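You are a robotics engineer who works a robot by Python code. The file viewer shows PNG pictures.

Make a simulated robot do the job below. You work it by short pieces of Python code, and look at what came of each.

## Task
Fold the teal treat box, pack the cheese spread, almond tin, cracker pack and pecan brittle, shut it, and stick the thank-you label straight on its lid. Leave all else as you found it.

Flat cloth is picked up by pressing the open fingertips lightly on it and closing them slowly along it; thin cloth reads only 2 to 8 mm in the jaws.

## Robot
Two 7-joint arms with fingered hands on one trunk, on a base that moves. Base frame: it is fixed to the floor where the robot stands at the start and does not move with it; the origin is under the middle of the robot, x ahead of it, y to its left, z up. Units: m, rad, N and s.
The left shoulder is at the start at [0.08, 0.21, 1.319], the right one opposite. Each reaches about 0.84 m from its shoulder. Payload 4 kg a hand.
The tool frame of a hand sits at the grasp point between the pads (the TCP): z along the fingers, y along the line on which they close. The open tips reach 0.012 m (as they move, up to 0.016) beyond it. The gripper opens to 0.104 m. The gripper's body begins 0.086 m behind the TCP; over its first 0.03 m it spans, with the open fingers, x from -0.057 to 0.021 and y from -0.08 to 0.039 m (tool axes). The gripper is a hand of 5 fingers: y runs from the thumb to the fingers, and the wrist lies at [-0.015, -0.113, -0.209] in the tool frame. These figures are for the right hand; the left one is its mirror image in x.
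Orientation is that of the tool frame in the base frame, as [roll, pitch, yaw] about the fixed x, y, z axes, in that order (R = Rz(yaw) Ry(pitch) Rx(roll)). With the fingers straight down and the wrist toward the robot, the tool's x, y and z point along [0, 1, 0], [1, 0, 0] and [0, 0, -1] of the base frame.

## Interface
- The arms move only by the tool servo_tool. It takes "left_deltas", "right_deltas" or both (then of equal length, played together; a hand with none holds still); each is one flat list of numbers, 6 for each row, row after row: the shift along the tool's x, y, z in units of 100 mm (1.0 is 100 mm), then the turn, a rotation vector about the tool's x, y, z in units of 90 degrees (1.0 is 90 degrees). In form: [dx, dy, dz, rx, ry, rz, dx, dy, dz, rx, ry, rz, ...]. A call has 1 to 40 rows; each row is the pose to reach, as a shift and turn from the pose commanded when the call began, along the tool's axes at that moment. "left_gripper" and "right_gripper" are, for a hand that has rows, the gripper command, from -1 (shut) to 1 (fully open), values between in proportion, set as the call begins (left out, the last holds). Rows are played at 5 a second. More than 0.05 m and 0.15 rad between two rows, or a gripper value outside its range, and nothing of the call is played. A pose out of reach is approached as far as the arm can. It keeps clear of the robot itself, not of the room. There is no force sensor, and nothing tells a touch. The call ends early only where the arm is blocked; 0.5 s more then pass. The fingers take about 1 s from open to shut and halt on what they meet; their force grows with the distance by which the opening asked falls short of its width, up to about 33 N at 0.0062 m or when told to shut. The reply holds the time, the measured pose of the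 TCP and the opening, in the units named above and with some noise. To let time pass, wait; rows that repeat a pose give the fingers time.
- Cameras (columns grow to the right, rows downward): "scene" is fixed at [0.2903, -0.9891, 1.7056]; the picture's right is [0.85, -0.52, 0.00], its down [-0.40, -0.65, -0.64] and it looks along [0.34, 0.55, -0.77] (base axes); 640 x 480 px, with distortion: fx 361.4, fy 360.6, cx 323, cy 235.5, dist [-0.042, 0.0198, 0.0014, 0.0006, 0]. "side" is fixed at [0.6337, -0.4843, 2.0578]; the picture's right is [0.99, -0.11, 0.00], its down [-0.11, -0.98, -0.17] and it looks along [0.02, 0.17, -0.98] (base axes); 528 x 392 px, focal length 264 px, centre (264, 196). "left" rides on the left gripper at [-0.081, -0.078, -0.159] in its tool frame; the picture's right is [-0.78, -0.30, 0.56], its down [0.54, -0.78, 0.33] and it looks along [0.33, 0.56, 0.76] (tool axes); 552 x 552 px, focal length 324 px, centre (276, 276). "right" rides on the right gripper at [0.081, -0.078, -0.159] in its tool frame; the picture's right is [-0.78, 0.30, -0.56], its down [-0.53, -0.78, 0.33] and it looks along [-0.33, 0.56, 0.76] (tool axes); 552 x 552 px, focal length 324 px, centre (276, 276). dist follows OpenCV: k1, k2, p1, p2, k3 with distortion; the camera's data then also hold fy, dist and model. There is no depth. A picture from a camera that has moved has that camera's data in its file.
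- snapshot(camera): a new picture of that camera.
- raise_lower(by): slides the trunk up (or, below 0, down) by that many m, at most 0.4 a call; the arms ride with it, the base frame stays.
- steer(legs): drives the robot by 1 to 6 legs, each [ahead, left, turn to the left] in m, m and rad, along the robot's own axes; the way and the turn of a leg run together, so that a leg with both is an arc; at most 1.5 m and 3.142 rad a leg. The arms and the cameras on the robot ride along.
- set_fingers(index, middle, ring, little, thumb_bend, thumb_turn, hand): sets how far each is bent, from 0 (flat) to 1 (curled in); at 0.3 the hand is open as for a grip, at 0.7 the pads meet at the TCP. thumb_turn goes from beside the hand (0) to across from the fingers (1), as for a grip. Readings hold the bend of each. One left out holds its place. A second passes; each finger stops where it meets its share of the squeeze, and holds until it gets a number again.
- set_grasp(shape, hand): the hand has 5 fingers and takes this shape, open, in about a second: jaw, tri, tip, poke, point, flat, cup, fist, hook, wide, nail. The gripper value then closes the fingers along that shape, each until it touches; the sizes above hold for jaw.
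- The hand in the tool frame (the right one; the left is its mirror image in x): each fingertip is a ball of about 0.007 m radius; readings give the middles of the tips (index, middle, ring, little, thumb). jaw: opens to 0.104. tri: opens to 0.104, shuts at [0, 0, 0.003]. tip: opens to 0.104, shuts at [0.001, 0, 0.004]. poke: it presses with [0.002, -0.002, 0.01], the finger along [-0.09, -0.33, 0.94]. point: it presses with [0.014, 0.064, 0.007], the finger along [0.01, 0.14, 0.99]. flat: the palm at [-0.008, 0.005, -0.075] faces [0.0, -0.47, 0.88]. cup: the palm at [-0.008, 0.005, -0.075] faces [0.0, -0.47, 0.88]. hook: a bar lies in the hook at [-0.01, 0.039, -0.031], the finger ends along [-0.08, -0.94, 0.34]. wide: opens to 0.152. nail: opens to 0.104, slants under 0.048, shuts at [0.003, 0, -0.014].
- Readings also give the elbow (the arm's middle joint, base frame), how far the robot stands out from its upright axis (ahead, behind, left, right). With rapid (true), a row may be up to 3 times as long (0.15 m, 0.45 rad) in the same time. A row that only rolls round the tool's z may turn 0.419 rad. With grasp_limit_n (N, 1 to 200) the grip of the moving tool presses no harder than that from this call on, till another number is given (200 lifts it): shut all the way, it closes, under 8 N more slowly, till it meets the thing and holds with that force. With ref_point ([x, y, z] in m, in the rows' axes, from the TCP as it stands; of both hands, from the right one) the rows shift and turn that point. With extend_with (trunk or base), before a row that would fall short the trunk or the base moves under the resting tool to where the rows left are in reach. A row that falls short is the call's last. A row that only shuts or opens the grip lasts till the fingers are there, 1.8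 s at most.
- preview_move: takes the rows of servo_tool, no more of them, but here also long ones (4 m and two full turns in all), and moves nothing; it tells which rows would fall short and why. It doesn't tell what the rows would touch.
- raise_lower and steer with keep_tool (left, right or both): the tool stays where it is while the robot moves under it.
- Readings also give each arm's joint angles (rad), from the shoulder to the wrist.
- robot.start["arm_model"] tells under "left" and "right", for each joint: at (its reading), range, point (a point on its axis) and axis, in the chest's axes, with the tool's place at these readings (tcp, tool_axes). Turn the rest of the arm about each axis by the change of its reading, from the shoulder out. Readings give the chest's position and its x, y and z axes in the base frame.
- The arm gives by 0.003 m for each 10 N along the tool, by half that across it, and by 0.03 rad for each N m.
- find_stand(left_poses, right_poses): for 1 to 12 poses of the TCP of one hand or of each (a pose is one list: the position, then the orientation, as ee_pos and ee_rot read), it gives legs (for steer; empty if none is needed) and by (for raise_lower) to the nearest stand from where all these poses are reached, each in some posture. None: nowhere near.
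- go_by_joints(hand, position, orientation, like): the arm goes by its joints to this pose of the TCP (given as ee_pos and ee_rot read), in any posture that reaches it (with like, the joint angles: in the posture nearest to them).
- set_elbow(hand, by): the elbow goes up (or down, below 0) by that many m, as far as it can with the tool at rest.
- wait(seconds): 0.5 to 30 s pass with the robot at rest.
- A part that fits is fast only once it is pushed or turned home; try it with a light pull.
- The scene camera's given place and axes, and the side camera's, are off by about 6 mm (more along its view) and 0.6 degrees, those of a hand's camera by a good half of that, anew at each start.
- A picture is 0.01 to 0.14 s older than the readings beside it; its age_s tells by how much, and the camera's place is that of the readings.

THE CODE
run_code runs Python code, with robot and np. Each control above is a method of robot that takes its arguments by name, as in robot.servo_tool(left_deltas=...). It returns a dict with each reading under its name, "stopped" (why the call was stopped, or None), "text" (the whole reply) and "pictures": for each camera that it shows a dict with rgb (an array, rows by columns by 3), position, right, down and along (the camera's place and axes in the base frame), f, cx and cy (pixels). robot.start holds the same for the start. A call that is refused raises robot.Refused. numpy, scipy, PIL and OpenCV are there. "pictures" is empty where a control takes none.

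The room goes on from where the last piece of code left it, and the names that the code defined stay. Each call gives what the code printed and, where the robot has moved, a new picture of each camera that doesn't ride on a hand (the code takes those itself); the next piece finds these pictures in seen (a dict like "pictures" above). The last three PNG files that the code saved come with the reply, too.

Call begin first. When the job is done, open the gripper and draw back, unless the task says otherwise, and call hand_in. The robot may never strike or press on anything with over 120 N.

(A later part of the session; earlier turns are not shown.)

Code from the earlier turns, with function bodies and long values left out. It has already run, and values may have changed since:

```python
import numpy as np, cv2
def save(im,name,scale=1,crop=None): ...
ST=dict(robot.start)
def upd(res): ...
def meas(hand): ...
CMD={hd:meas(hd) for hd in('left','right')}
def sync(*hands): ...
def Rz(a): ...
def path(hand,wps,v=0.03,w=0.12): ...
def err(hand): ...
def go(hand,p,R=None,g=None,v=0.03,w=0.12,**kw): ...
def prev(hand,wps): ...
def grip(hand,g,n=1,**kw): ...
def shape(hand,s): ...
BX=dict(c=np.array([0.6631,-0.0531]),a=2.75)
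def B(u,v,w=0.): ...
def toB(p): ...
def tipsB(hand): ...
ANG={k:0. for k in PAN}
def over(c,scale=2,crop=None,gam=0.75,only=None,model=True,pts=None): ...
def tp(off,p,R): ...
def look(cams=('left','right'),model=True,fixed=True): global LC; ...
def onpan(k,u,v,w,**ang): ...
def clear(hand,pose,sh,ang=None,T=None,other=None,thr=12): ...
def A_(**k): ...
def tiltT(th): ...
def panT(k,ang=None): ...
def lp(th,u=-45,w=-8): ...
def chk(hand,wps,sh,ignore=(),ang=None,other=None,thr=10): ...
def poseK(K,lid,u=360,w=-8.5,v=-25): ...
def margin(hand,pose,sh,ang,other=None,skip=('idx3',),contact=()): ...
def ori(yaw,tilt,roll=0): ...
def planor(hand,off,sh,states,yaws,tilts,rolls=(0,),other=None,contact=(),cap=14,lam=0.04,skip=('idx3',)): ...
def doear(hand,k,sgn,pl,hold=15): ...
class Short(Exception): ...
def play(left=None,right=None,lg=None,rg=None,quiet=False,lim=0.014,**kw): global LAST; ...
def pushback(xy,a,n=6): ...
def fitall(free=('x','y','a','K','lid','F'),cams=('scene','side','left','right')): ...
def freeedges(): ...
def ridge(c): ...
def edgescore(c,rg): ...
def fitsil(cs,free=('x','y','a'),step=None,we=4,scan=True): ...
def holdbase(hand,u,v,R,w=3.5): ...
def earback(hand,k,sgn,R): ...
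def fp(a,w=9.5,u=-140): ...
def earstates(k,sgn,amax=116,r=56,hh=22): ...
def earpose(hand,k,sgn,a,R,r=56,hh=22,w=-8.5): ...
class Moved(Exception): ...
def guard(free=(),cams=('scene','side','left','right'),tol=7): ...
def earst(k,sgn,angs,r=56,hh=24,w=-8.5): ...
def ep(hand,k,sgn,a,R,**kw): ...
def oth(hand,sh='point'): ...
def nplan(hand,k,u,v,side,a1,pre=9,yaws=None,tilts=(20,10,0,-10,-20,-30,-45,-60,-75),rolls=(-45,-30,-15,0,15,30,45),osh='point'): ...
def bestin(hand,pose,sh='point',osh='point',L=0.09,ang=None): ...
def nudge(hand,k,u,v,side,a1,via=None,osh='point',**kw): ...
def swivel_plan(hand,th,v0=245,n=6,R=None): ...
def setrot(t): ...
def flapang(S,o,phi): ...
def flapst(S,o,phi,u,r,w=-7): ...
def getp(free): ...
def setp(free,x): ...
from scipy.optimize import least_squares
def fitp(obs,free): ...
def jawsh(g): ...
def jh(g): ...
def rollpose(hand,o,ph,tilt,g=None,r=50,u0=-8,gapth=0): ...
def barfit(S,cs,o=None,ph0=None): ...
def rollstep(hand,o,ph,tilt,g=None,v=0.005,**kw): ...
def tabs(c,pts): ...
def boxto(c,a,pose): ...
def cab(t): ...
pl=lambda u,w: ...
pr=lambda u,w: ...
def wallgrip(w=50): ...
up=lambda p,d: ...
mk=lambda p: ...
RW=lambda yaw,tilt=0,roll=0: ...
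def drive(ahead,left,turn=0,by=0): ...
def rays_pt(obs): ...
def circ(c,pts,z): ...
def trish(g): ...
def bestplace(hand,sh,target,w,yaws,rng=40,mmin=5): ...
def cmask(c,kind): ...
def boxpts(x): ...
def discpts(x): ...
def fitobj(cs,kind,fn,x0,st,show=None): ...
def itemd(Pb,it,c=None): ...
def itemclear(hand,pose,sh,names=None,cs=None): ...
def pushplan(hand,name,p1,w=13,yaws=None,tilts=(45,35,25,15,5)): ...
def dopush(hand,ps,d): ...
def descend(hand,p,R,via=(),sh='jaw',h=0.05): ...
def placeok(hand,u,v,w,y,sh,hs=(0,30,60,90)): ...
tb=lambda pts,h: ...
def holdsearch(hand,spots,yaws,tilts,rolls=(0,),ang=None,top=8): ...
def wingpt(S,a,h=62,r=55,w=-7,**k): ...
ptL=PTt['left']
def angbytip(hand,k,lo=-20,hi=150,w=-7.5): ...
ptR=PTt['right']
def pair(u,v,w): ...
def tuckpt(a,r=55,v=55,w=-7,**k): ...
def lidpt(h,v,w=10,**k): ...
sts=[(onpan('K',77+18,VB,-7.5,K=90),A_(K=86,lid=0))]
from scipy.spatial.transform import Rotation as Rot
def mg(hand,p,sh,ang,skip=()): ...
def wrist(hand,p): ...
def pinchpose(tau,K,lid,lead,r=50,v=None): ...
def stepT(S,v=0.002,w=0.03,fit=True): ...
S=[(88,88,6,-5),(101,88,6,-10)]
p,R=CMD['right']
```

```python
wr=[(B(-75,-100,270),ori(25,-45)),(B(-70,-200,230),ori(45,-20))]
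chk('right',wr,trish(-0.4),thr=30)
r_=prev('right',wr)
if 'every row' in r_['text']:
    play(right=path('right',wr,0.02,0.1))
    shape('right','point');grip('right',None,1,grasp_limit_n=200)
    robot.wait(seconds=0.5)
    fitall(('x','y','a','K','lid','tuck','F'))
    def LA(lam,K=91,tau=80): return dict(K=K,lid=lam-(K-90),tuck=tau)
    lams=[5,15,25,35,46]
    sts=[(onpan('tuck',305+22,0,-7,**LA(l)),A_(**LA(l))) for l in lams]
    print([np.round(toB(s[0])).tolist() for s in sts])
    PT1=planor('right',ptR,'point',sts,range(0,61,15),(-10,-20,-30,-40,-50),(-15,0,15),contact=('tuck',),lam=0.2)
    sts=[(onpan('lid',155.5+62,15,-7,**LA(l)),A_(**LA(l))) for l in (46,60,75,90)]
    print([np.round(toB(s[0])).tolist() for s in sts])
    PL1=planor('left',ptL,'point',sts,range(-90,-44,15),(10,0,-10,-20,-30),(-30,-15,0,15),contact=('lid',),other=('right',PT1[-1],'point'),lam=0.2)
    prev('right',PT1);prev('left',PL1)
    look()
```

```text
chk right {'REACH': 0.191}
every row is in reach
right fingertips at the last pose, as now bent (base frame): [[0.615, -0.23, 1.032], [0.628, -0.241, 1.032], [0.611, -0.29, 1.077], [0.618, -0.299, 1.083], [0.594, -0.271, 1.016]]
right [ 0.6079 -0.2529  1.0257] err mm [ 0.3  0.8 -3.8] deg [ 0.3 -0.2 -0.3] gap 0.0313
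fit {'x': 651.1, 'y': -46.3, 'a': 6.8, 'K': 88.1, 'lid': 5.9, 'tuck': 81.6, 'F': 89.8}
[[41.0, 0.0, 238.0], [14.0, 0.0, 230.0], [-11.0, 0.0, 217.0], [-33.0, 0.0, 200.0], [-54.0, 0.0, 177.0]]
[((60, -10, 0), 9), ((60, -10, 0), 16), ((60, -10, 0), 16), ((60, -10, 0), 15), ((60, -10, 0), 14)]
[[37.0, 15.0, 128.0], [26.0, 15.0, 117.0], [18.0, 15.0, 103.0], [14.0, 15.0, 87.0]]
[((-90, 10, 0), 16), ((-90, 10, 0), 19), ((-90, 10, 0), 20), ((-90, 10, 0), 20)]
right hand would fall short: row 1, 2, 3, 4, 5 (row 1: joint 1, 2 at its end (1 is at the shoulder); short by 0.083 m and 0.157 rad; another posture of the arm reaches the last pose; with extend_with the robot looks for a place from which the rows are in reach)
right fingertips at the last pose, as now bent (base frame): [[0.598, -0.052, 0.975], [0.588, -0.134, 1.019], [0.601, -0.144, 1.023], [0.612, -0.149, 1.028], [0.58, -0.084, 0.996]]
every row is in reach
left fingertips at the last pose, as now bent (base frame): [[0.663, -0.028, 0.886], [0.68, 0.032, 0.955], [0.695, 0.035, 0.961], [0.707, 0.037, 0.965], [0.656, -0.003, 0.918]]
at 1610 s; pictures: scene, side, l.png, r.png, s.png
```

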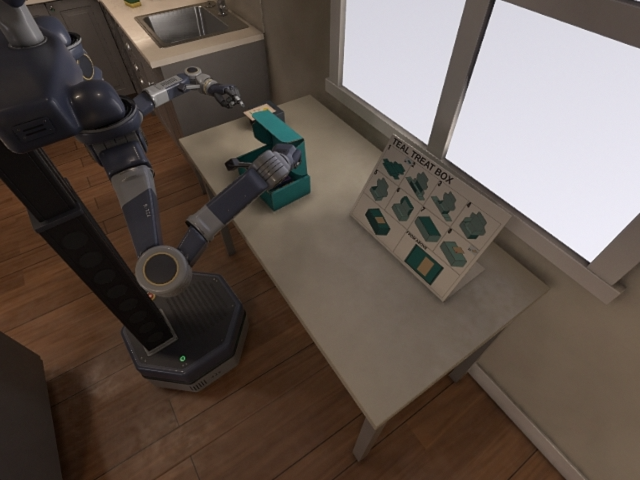

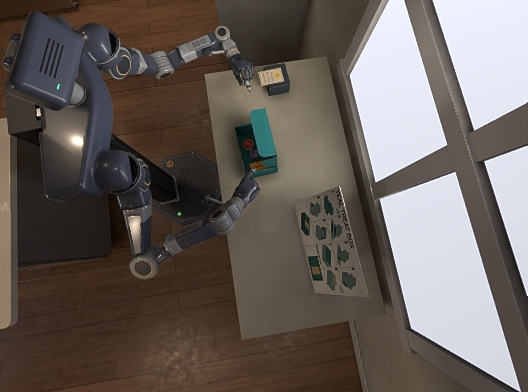

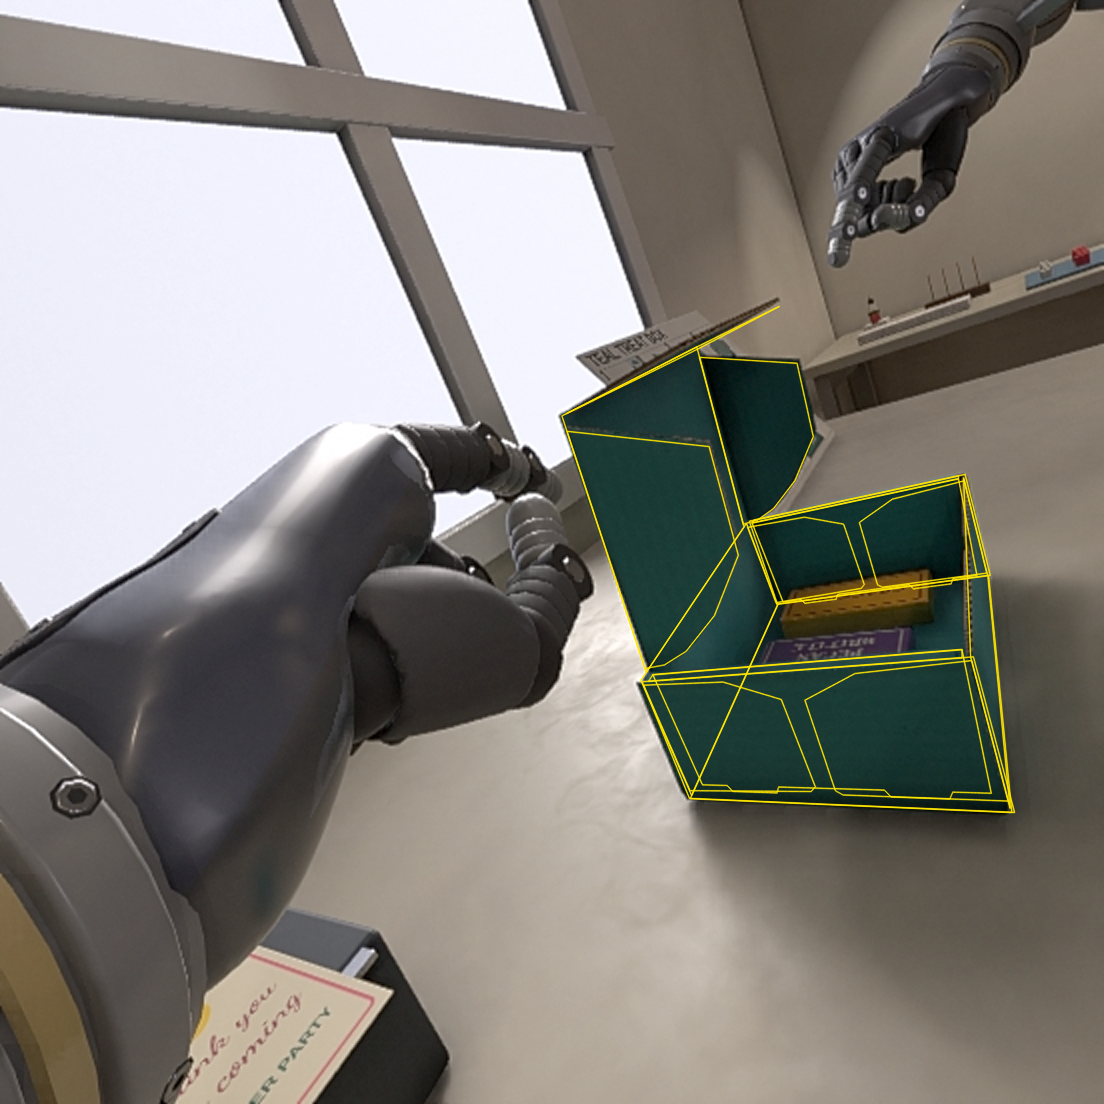

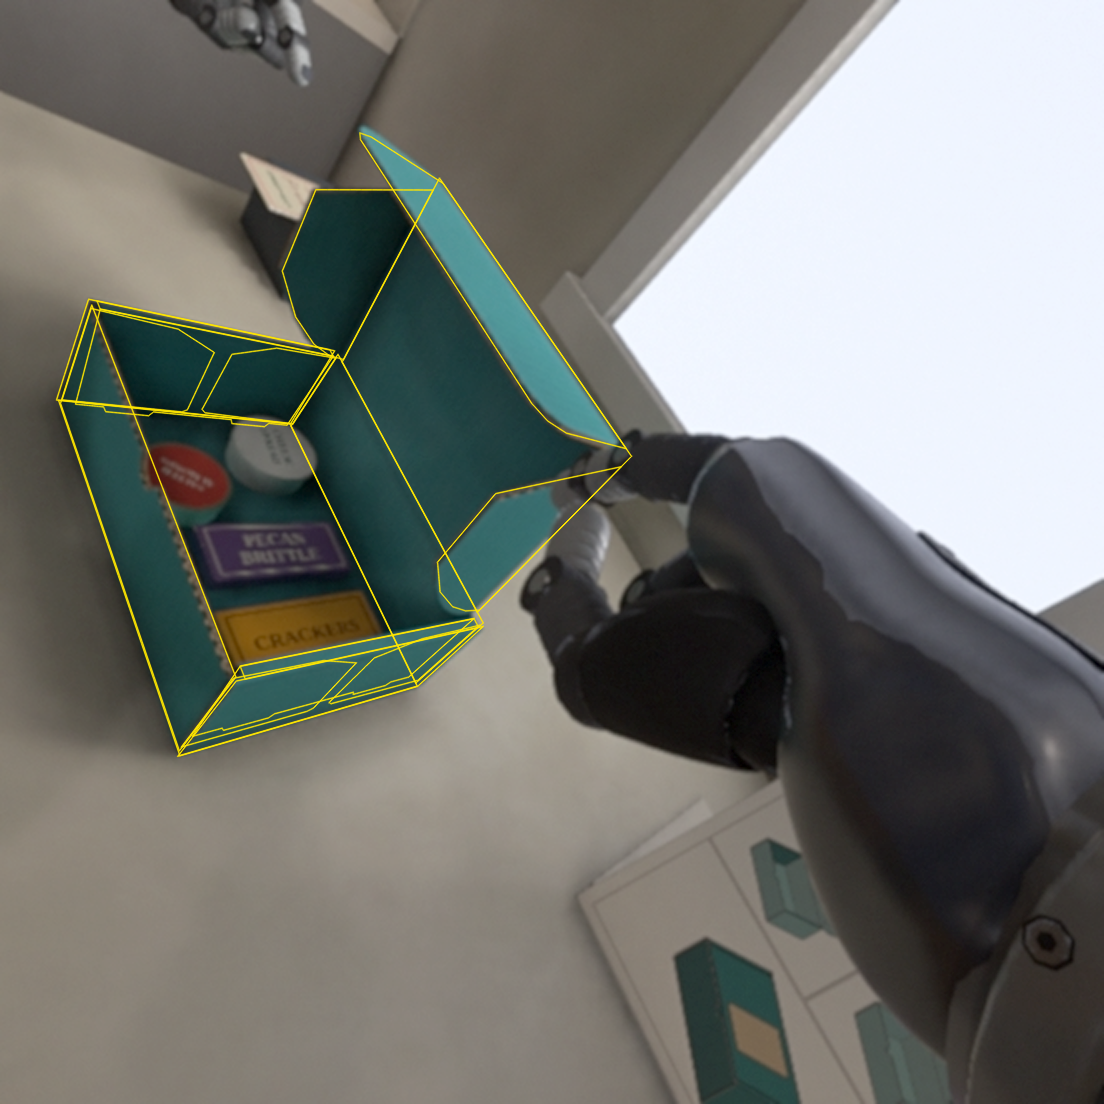

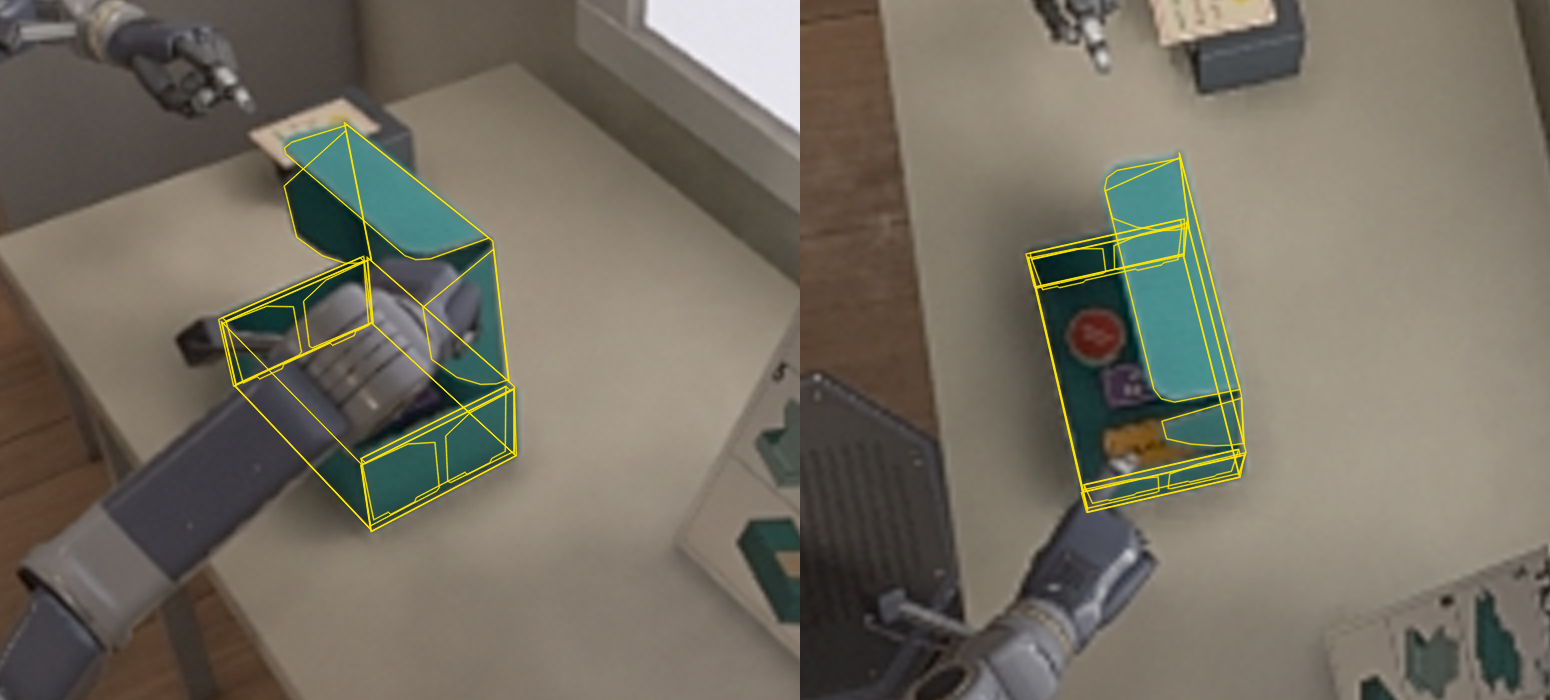

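```python
print(ST['right_joint angles'],toB(ST['right_elbow']))
print([ (j['range']) for j in robot.start['arm_model']['right']['joints']] if 'joints' in robot.start['arm_model']['right'] else robot.start['arm_model']['right'].keys())
r=upd(robot.set_elbow(hand='right',by=-0.12));print(r['stopped'],r['text'][-300:])
print(ST['right_joint angles'],toB(ST['right_elbow']),err('right'))
prev('right',[up(PT1[0],0.03)]+PT1)
```

```text
[-1.473, -1.079, 1.611, 1.887, 1.747, -0.946, -0.766] [-473.9662 -404.2614  322.3   ]
dict_keys(['at', 'range', 'point', 'axis', 'slides', 'tcp', 'tool_axes'])
None ght_elbow: [0.2672, -0.3859, 1.0021]
trunk travel left (down, up): [-0.637, 0.203]
robot x, y, heading: [0.1353, -0.0417, 0.127]
stands out: [0.583, 0.27, 0.458, 0.46]
chest position: [0.1399, -0.0401, 1.2606]
chest axes: [[0.9923, 0.1238, -0.0023], [-0.1238, 0.9923, -0.0002], [0.0023, 0.0005, 1.0]]
[-1.719, -0.559, 2.199, 1.89, 1.344, -1.497, -0.773] [-421.6638 -291.4875  202.6   ] (array([ 0.0002,  0.0018, -0.003 ]), array([ 0.5703, -0.1589, -0.2769]))
right hand would fall short: row 1, 2, 3, 4, 5, 6 (row 1: joint 1, 2 at its end (1 is at the shoulder); short by 0.087 m and 0.175 rad; another posture of the arm reaches the last pose; with extend_with the robot looks for a place from which the rows are in reach)
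right fingertips at the last pose, as now bent (base frame): [[0.598, -0.052, 0.975], [0.588, -0.134, 1.019], [0.601, -0.144, 1.023], [0.612, -0.149, 1.028], [0.58, -0.084, 0.996]]
at 1612 s; pictures: scene, side
```

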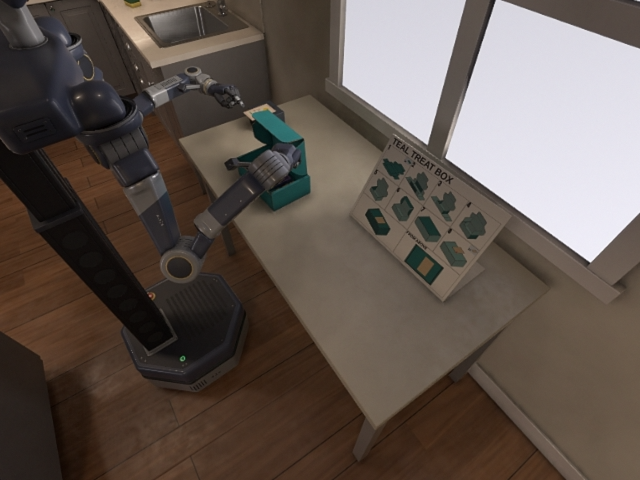

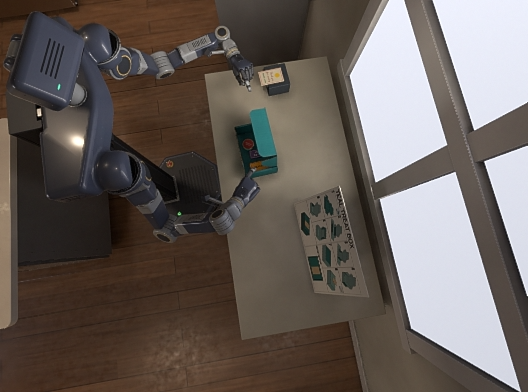

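```python
AM=robot.start['arm_model']
print(AM['right']['range'],AM['right']['slides'])
def fk(hand,q,full=False):
    m=AM[hand];R=np.eye(3);t=np.zeros(3);pts=[]
    for a0,pt,ax,a in zip(m['at'],m['point'],m['axis'],q):
        pt=np.array(pt);pts.append(R@pt+t);Rj=Rot.from_rotvec(np.array(ax)*(a-a0)).as_matrix()
        t=t+R@(pt-Rj@pt);R=R@Rj
    C=np.array(ST['chest axes']).T;c=np.array(ST['chest position'])
    p=c+C@(R@np.array(m['tcp'])+t);Rt=C@R@np.array(m['tool_axes']).T
    return (p,Rt,[c+C@x for x in pts]) if full else (p,Rt)
q0=np.array(ST['right_joint angles']);p,R=fk('right',q0);print(p,meas('right')[0],np.round(R.T@meas('right')[1],2))
def ik(hand,pose,like):
    lo,hi=np.array(AM[hand]['range']).T
    def f(q):
        p,R=fk(hand,q);return np.r_[(p-pose[0])*100,Rot.from_matrix(R.T@pose[1]).as_rotvec()*20,(q-like)*0.05]
    return least_squares(f,np.clip(like,lo+.02,hi-.02),bounds=(lo+.01,hi-.01)).x
tgtp=(B(-70,-230,250),ori(45,-20))
q1=ik('right',tgtp,np.array([0.6,0.3,-0.3,1.9,1.2,-1.5,-0.8]));print(np.round(q1,2))
for s in np.linspace(0,1,7):
    p,R,J=fk('right',q0+(q1-q0)*s,True);print(np.round(toB(p)),np.round(toB(J[3])),clear('right',(p,R),'point',thr=60))
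```

```text
[[-1.8675, 1.8675], [-1.15192, 2.16421], [-2.56563, 2.56563], [0.03491, 2.56563], [-2.86234, 2.86234], [-2.00713, 2.00713], [-3.00197, 3.00197]] [False, False, False, False, False, False, False]
[ 0.6053 -0.251   1.0276] [ 0.6078 -0.2519  1.0265] [[ 1.  0.  0.]
 [-0.  1. -0.]
 [-0.  0.  1.]]
[ 0.9   0.51 -0.19  1.82  1.17 -1.86 -0.86]
[ -70. -198.  228.] [-422. -292.  201.] {'idx3/tuck': 56}
[-131. -178.  151.] [-478. -240.  181.] {}
[-150. -128.  132.] [-486. -177.  168.] {}
[-127.  -95.  158.] [-453. -134.  162.] {}
[ -88. -103.  203.] [-400. -131.  162.] {'idx3/tuck': 46, 'idx2/tuck': 47, 'idx1/tuck': 60}
[ -63. -151.  239.] [-357. -173.  171.] {'idx3/tuck': 46, 'idx2/tuck': 58}
[ -70. -230.  250.] [-352. -244.  189.] {}
at 1612 s; pictures: none, as the robot has not moved
```

```python
drive(-0.12,0,0,0.08)
p,R=meas('right');print(toB(p))
tg=(p+Rz(BX['a'])@np.array([0.02,-0.03,-0.02]),ori(45,-25))
q1=ik('right',tg,np.array([0.6,0.3,-0.3,1.9,1.2,-1.5,-0.8]));print(np.round(q1,2))
try:
    r=upd(robot.go_by_joints(hand='right',position=tg[0].tolist(),orientation=Rot.from_matrix(tg[1]).as_euler('xyz').tolist(),like=q1.tolist()));print(r['stopped'])
except robot.Refused as e: print('refused',e)
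sync('right');print(ST['right_joint angles'],toB(meas('right')[0]),toB(ST['right_elbow']))
```

```text
None
None
[0.0199, -0.0578, 0.129] [0.0221, -0.0548, 1.34] [0.1568, 0.3129, 1.0911] [0.1478, -0.4026, 1.0801]
[-186.0792 -199.8913  306.    ]
[ 0.88  0.41 -0.18  1.7   1.17 -1.73 -1.05]
None
[0.838, 0.398, -0.119, 1.712, 1.162, -1.749, -1.054] [-166.3232 -229.1523  286.6   ] [-480.9188 -218.7129  258.2   ]
at 1621 s; pictures: scene, side
```

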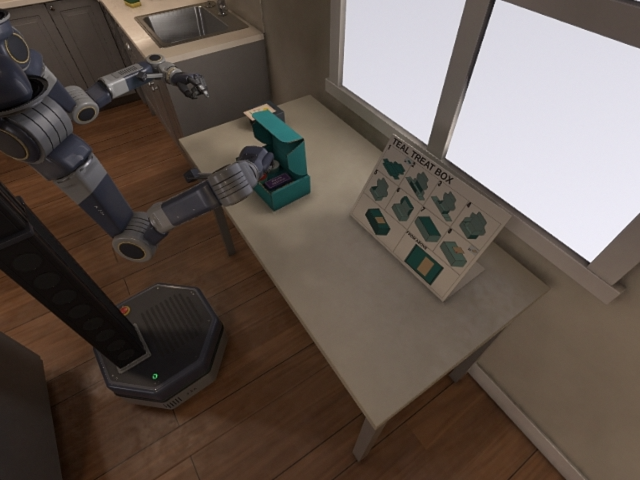

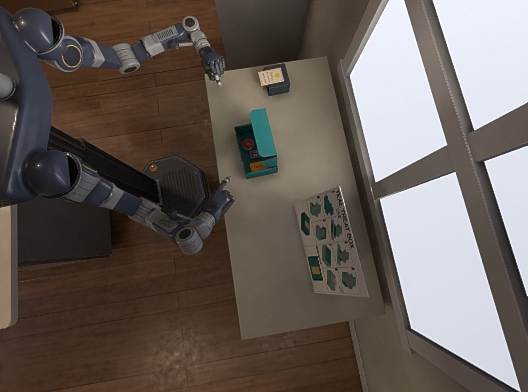

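```python
drive(0.105,-0.01,0,-0.04)
fitall(('x','y','a','K','lid','tuck'))
RT=ori(45,-28);RT2=ori(35,-42);RLd=ori(-72,0,-5)
def tk(l,r=22,w=-7,v=0,K=91,tau=80): return onpan('tuck',305+r,v,w,**LA(l,K,tau))
def ld(l,h=62,w=-7,v=15,K=91): return onpan('lid',155.5+h,v,w,**LA(l,K))
for l in (5,25,46): print(l,clear('right',tp(ptR,tk(l),RT),'point',A_(**LA(l)),thr=20))
for l,tau in ((56,82),(60,106),(68,104)):
    pr_=tp(ptR,tk(l,r=42,tau=tau),RT2);pl_=tp(ptL,ld(l),RLd)
    print(l,np.round(toB(tk(l,r=42,tau=tau))),clear('right',pr_,'point',A_(**LA(l,tau=tau)),other=('left',pl_,'point'),thr=25),clear('left',pl_,'point',A_(**LA(l,tau=tau)),thr=25))
print(clear('left',tp(ptL,ld(46),RLd),'point',A_(**LA(46)),thr=25))
prev('right',[tp(ptR,tk(5,w=-40),RT)]+[tp(ptR,tk(l),RT) for l in (5,25,46)]+[tp(ptR,tk(58,r=42,w=-30),RT2),tp(ptR,tk(66,r=42,tau=106),RT2),tp(ptR,ld(70,h=135,w=-30),RT),tp(ptR,ld(90,h=135),RT)])
prev('left',[tp(ptL,ld(46,w=-40),RLd)]+[tp(ptL,ld(l),RLd) for l in (46,70,90)])
```

```text
None
None
[0.1297, -0.0546, 0.12] [0.1296, -0.0517, 1.3018] [0.2597, 0.3156, 1.0535] [0.3043, -0.3181, 1.0182]
fit {'x': 650.9, 'y': -45.7, 'a': 6.7, 'K': 88.7, 'lid': 5.4, 'tuck': 80.0}
5 {'th2/tuck': -9, 'mid2/tuck': -7, 'th3/tuck': -7, 'mid3/tuck': -6, 'ring2/tuck': -3, 'ring3/tuck': -2, 'idx3/tuck': 0, 'lit2/tuck': 6, 'lit3/tuck': 7, 'mid1/tuck': 7, 'th1/tuck': 8, 'ring1/tuck': 10, 'idx3/lid': 13, 'idx2/tuck': 14, 'lit1/tuck': 20}
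25 {'idx3/tuck': -1, 'mid2/tuck': 6, 'ring2/tuck': 6, 'th2/tuck': 7, 'ring3/tuck': 7, 'mid3/tuck': 7, 'th3/tuck': 9, 'idx3/lid': 12, 'mid1/tuck': 12, 'ring1/tuck': 13, 'idx2/tuck': 13, 'lit2/tuck': 13, 'lit3/tuck': 14, 'idx2/lid': 19}
46 {'idx3/tuck': -1, 'idx2/tuck': 11, 'idx3/lid': 12, 'ring1/tuck': 13, 'idx2/lid': 14, 'ring2/tuck': 14, 'ring3/tuck': 15, 'mid2/tuck': 17, 'mid1/tuck': 17, 'lit1/tuck': 18, 'mid3/tuck': 18, 'lit1/lid': 19, 'lit2/tuck': 19, 'lit3/tuck': 20}
56 [-82.  -0. 137.] {'idx3/tuck': -1, 'idx2/tuck': 11, 'ring1/tuck': 13, 'ring2/tuck': 14, 'mid1/tuck': 17, 'lit1/tuck': 18, 'mid2/tuck': 18, 'ring3/tuck': 18, 'lit2/tuck': 19, 'lit3/tuck': 21, 'mid3/tuck': 24, 'th3/tuck': 25} {'idx3/lid': 0, 'th2/lid': 7, 'th3/lid': 9, 'idx2/lid': 14, 'th1/lid': 20}
60 [-72.   0. 115.] {'idx3/tuck': -2, 'idx2/tuck': 5, 'ring1/tuck': 18, 'lit1/tuck': 19, 'ring2/tuck': 19, 'lit2/tuck': 20, 'idx2/lid': 22, 'idx3/lid': 23, 'mid1/tuck': 24, 'mid2/tuck': 25, 'idx1/tuck': 25} {'idx3/lid': 0, 'th2/lid': 9, 'th3/lid': 11, 'idx2/lid': 14, 'th1/lid': 24}
68 [-77.  -0.  95.] {'idx3/tuck': -2, 'idx2/tuck': 4, 'idx3/F': 8, 'ring1/F': 17, 'ring2/F': 18, 'lit1/tuck': 19, 'ring1/tuck': 19, 'ring2/tuck': 20, 'lit2/tuck': 20, 'lit1/F': 21, 'mid1/F': 21, 'idx2/F': 21, 'idx2/lid': 21, 'mid2/F': 22, 'lit2/F': 22, 'idx3/lid': 22, 'idx1/tuck': 22, 'mid1/tuck': 25} {'idx3/lid': 0, 'idx2/lid': 14, 'th2/lid': 14, 'th3/lid': 16}
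{'idx3/lid': 0, 'th2/lid': 1, 'th3/lid': 3, 'th1/lid': 11, 'idx2/lid': 13, 'th1/WL': 17, 'th2/WL': 23, 'mid2/lid': 24}
every row is in reach
right fingertips at the last pose, as now bent (base frame): [[0.59, -0.038, 0.887], [0.553, -0.122, 0.906], [0.563, -0.136, 0.908], [0.572, -0.144, 0.913], [0.562, -0.068, 0.896]]
every row is in reach
left fingertips at the last pose, as now bent (base frame): [[0.662, -0.027, 0.889], [0.659, 0.048, 0.943], [0.672, 0.056, 0.948], [0.683, 0.062, 0.951], [0.647, 0.0, 0.916]]
at 1624 s; pictures: scene, side
```

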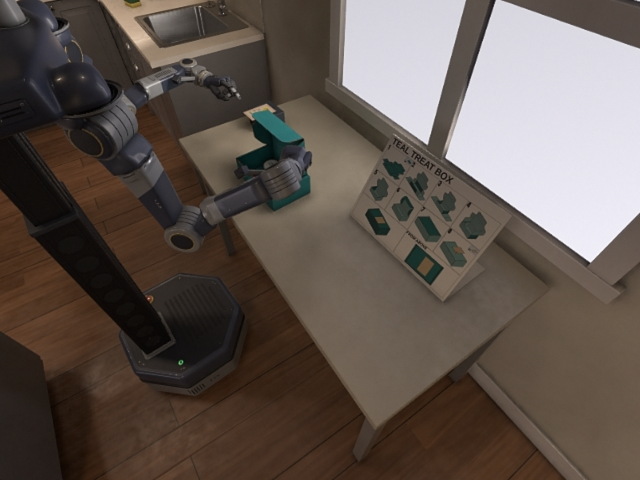

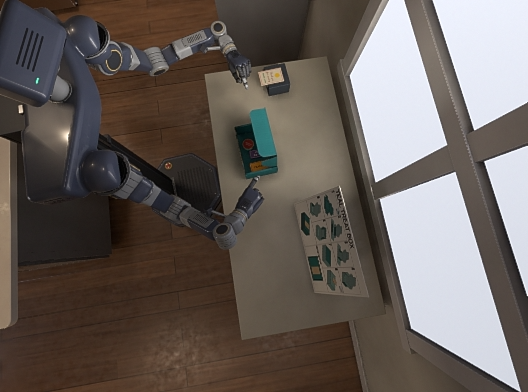

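```python
def RTl(l): return ori(35,np.interp(l,[5,25,46],[0,-16,-32]))
for l in (5,15,25,46): print(l,clear('right',tp(ptR,tk(l),RTl(l)),'point',A_(**LA(l)),thr=16))
RLd=ori(-85,8,-8)
print(clear('left',tp(ptL,ld(46),RLd),'point',A_(**LA(46)),other=('right',tp(ptR,tk(46),RTl(46)),'point'),thr=25))
app=[tp(ptR,B(0,-120,300),ori(40,-10)),tp(ptR,tk(5,w=-35),RTl(5))]
chk('right',app,'point',thr=25)
prev('right',app+[tp(ptR,tk(l),RTl(l)) for l in (5,15,25,46)])
prev('left',[tp(ptL,ld(46,w=-40),RLd)]+[tp(ptL,ld(l),RLd) for l in (46,70,90)])
```

```text
5 {'idx3/tuck': -1, 'idx3/lid': 12, 'idx2/tuck': 14}
15 {'idx3/tuck': -1, 'idx3/lid': 12, 'idx2/tuck': 13}
25 {'idx3/tuck': -1, 'idx3/lid': 12, 'idx2/tuck': 13}
46 {'idx3/tuck': -1, 'idx3/lid': 12, 'idx2/tuck': 12, 'idx2/lid': 15}
{'idx3/lid': 0, 'idx2/lid': 12, 'th2/lid': 16, 'th3/lid': 18}
chk right {}
every row is in reach
right fingertips at the last pose, as now bent (base frame): [[0.597, -0.052, 0.977], [0.545, -0.129, 0.989], [0.552, -0.144, 0.991], [0.559, -0.155, 0.996], [0.564, -0.077, 0.983]]
every row is in reach
left fingertips at the last pose, as now bent (base frame): [[0.662, -0.027, 0.889], [0.682, 0.039, 0.951], [0.697, 0.043, 0.955], [0.709, 0.046, 0.957], [0.657, -0.001, 0.92]]
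at 1624 s; pictures: scene, side
```

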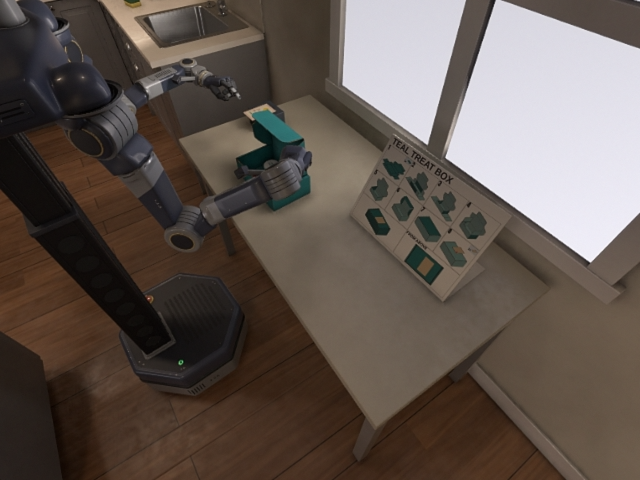

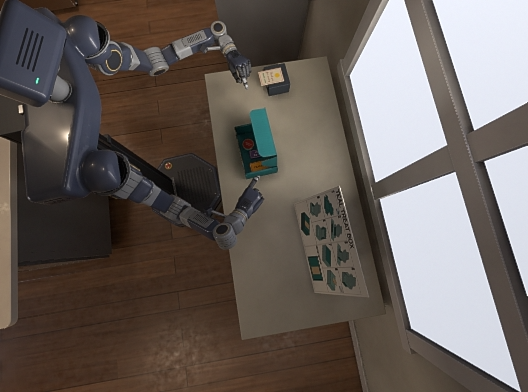

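```python
play(right=path('right',app,0.02,0.1))
play(right=path('right',[tp(ptR,tk(4,w=-9,K=88.7,tau=79),RTl(5))],0.005,0.05))
e=err('right')[0];print(e)
wr=[tp(ptR,tk(l,w=w,K=K)-e,RTl(l)) for l,w,K in ((6,-5.5,89),(11,-4.5,90),(17,-4.5,91),(24,-4.5,92))]
play(right=path('right',wr,0.004,0.04))
upd(robot.wait(seconds=0.5))
ANG.update(LA(24,92))
fitall(('x','y','a','K','lid','tuck'))
R,t=panT('tuck');print((tipsB('right')[0]-t)@R)
look()
```

```text
right [ 0.657  -0.0948  1.0676] err mm [-0.1 -2.   2.3] deg [ 0. -0. -0.] gap 0.0
right [ 0.6605 -0.0926  1.0414] err mm [-0.5 -0.3  1.1] deg [ 0. -0. -0.] gap 0.0
[-0.0005 -0.0003  0.0011]
right [ 0.6072 -0.0975  0.9999] err mm [ 0.6 -0.3  2.2] deg [0.1 0.  0.1] gap 0.0
fit {'x': 650.3, 'y': -44.6, 'a': 6.9, 'K': 89.1, 'lid': 23.3, 'tuck': 86.6}
[331.8899  -1.      -6.4305]
at 1634 s; pictures: scene, side, l.png, r.png, s.png
```

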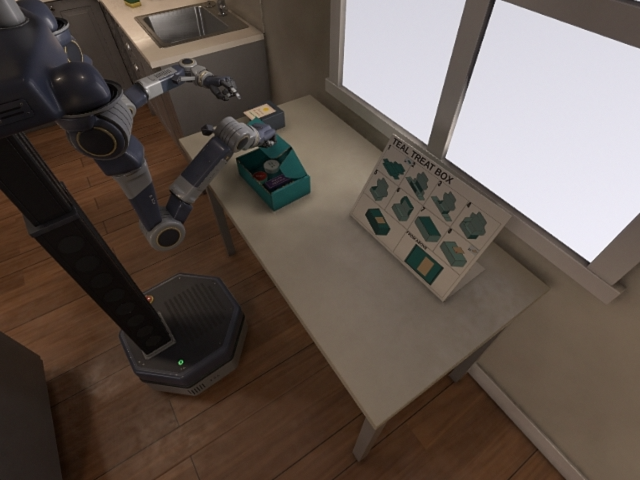

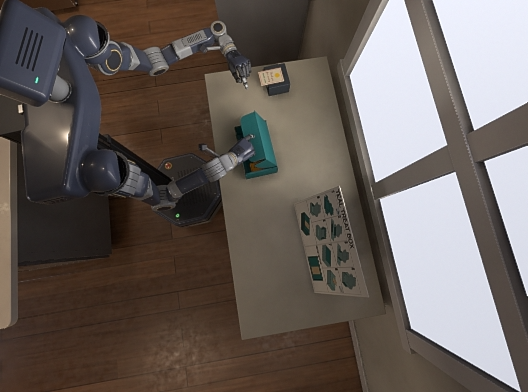

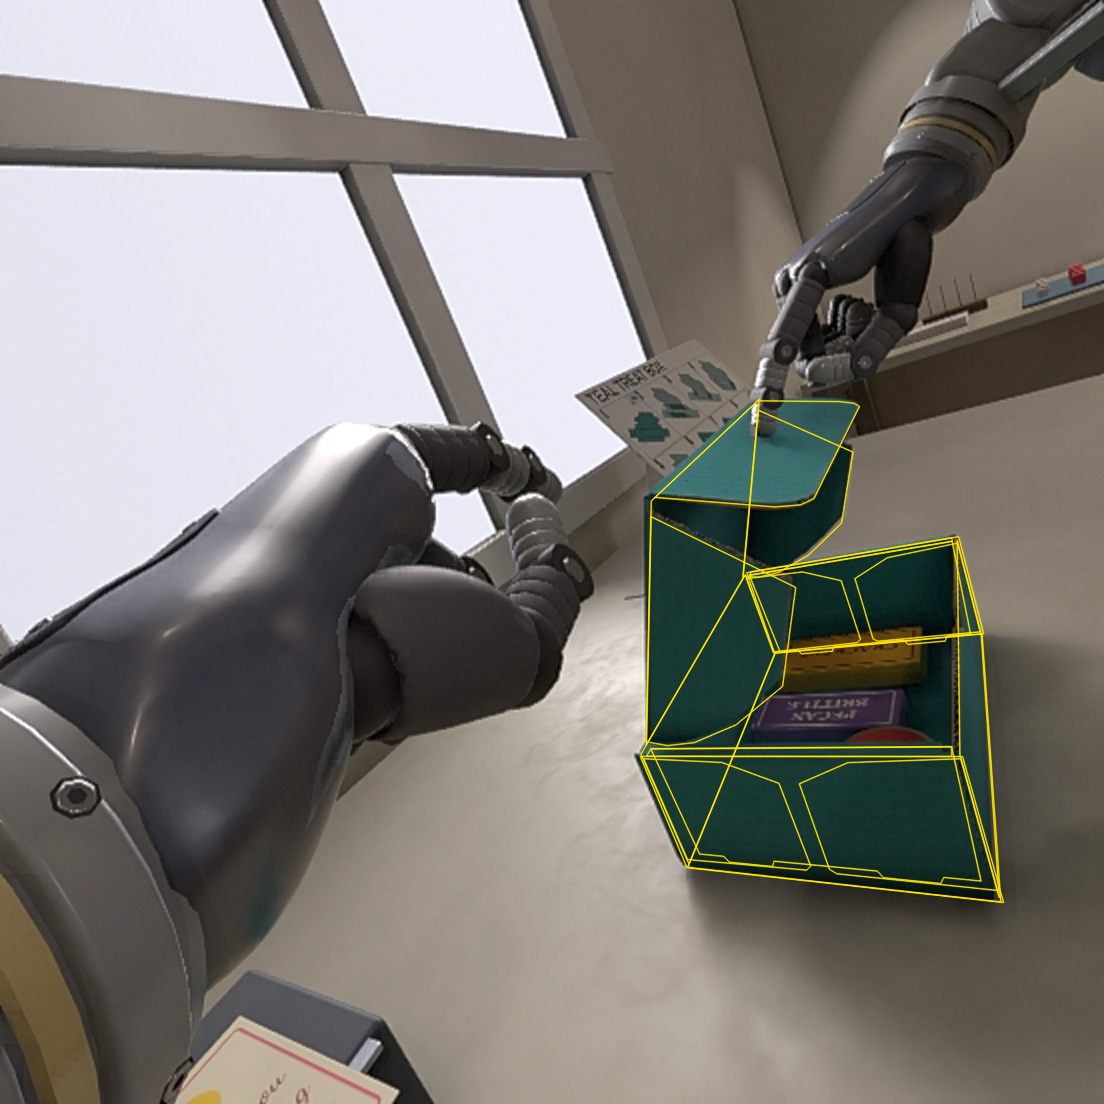

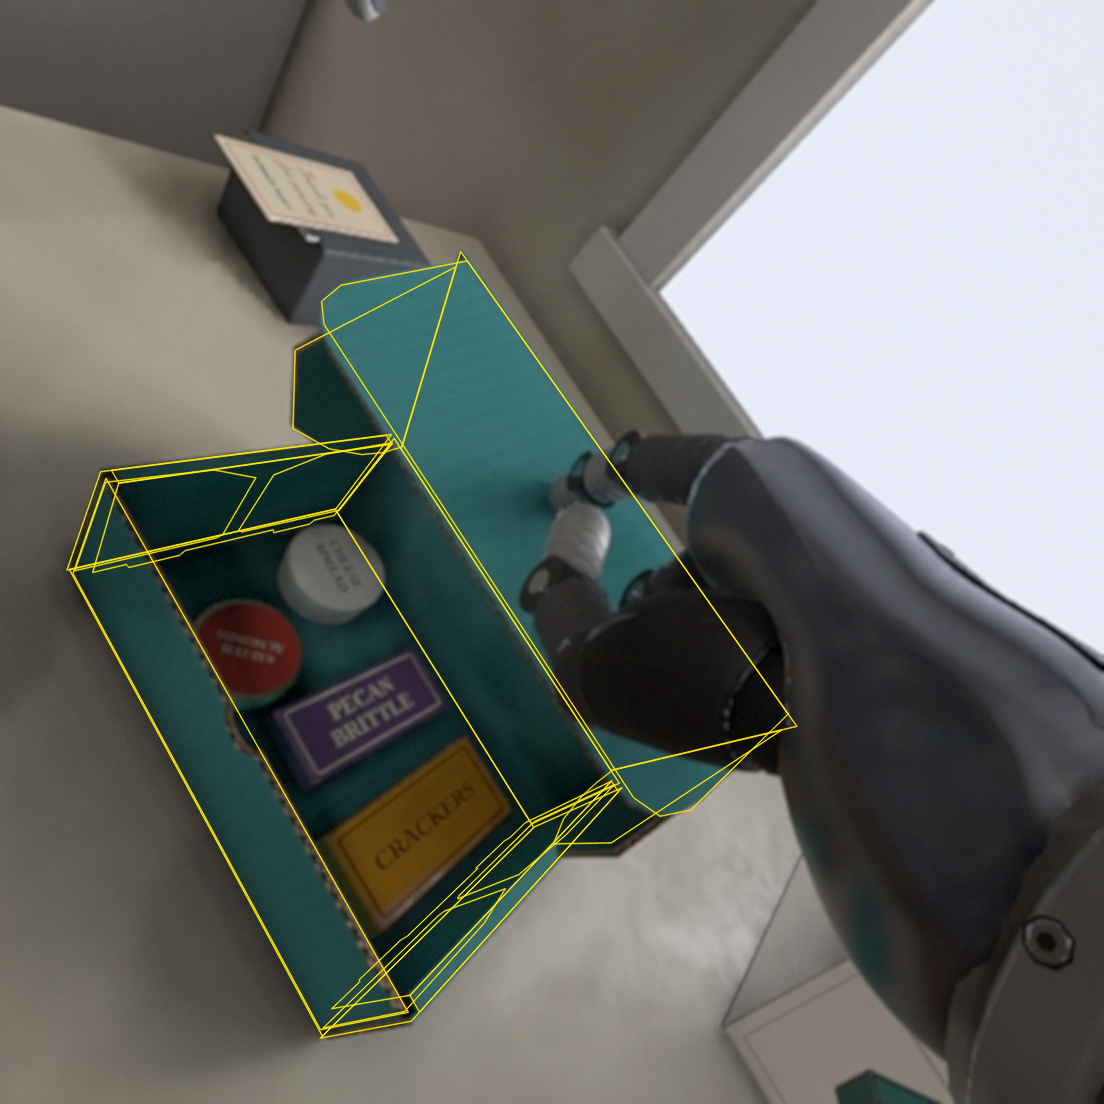

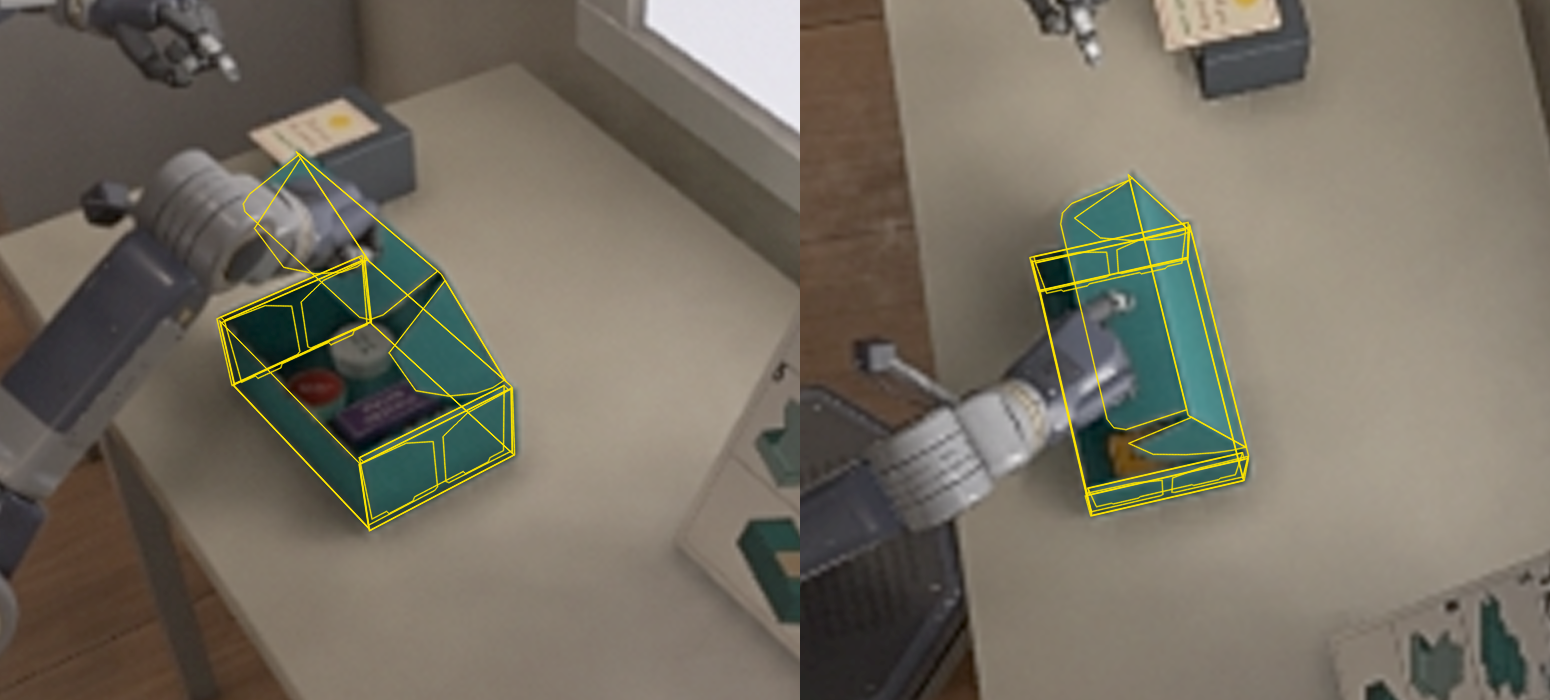

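```python
wr=[tp(ptR,tk(l,r=27,w=-5,K=89.5,tau=86)-e,RTl(l)) for l in (27,32,38)]
play(right=path('right',wr,0.004,0.04))
upd(robot.wait(seconds=0.5))
ANG.update(LA(38,89.5,86))
fitall(('x','y','a','K','lid','tuck'))
R,t=panT('tuck');print((tipsB('right')[0]-t)@R)
look(model=False)
```

```text
right [ 0.577  -0.097   0.9592] err mm [-1.5  0.1  1.3] deg [ 0.2 -0.1  0.2] gap 0.0959
fit {'x': 648.3, 'y': -44.4, 'a': 6.8, 'K': 84.5, 'lid': 34.2, 'tuck': 94.2}
[361.8216  -0.8     -7.2433]
at 1638 s; pictures: scene, side, l.png, r.png, s.png
```

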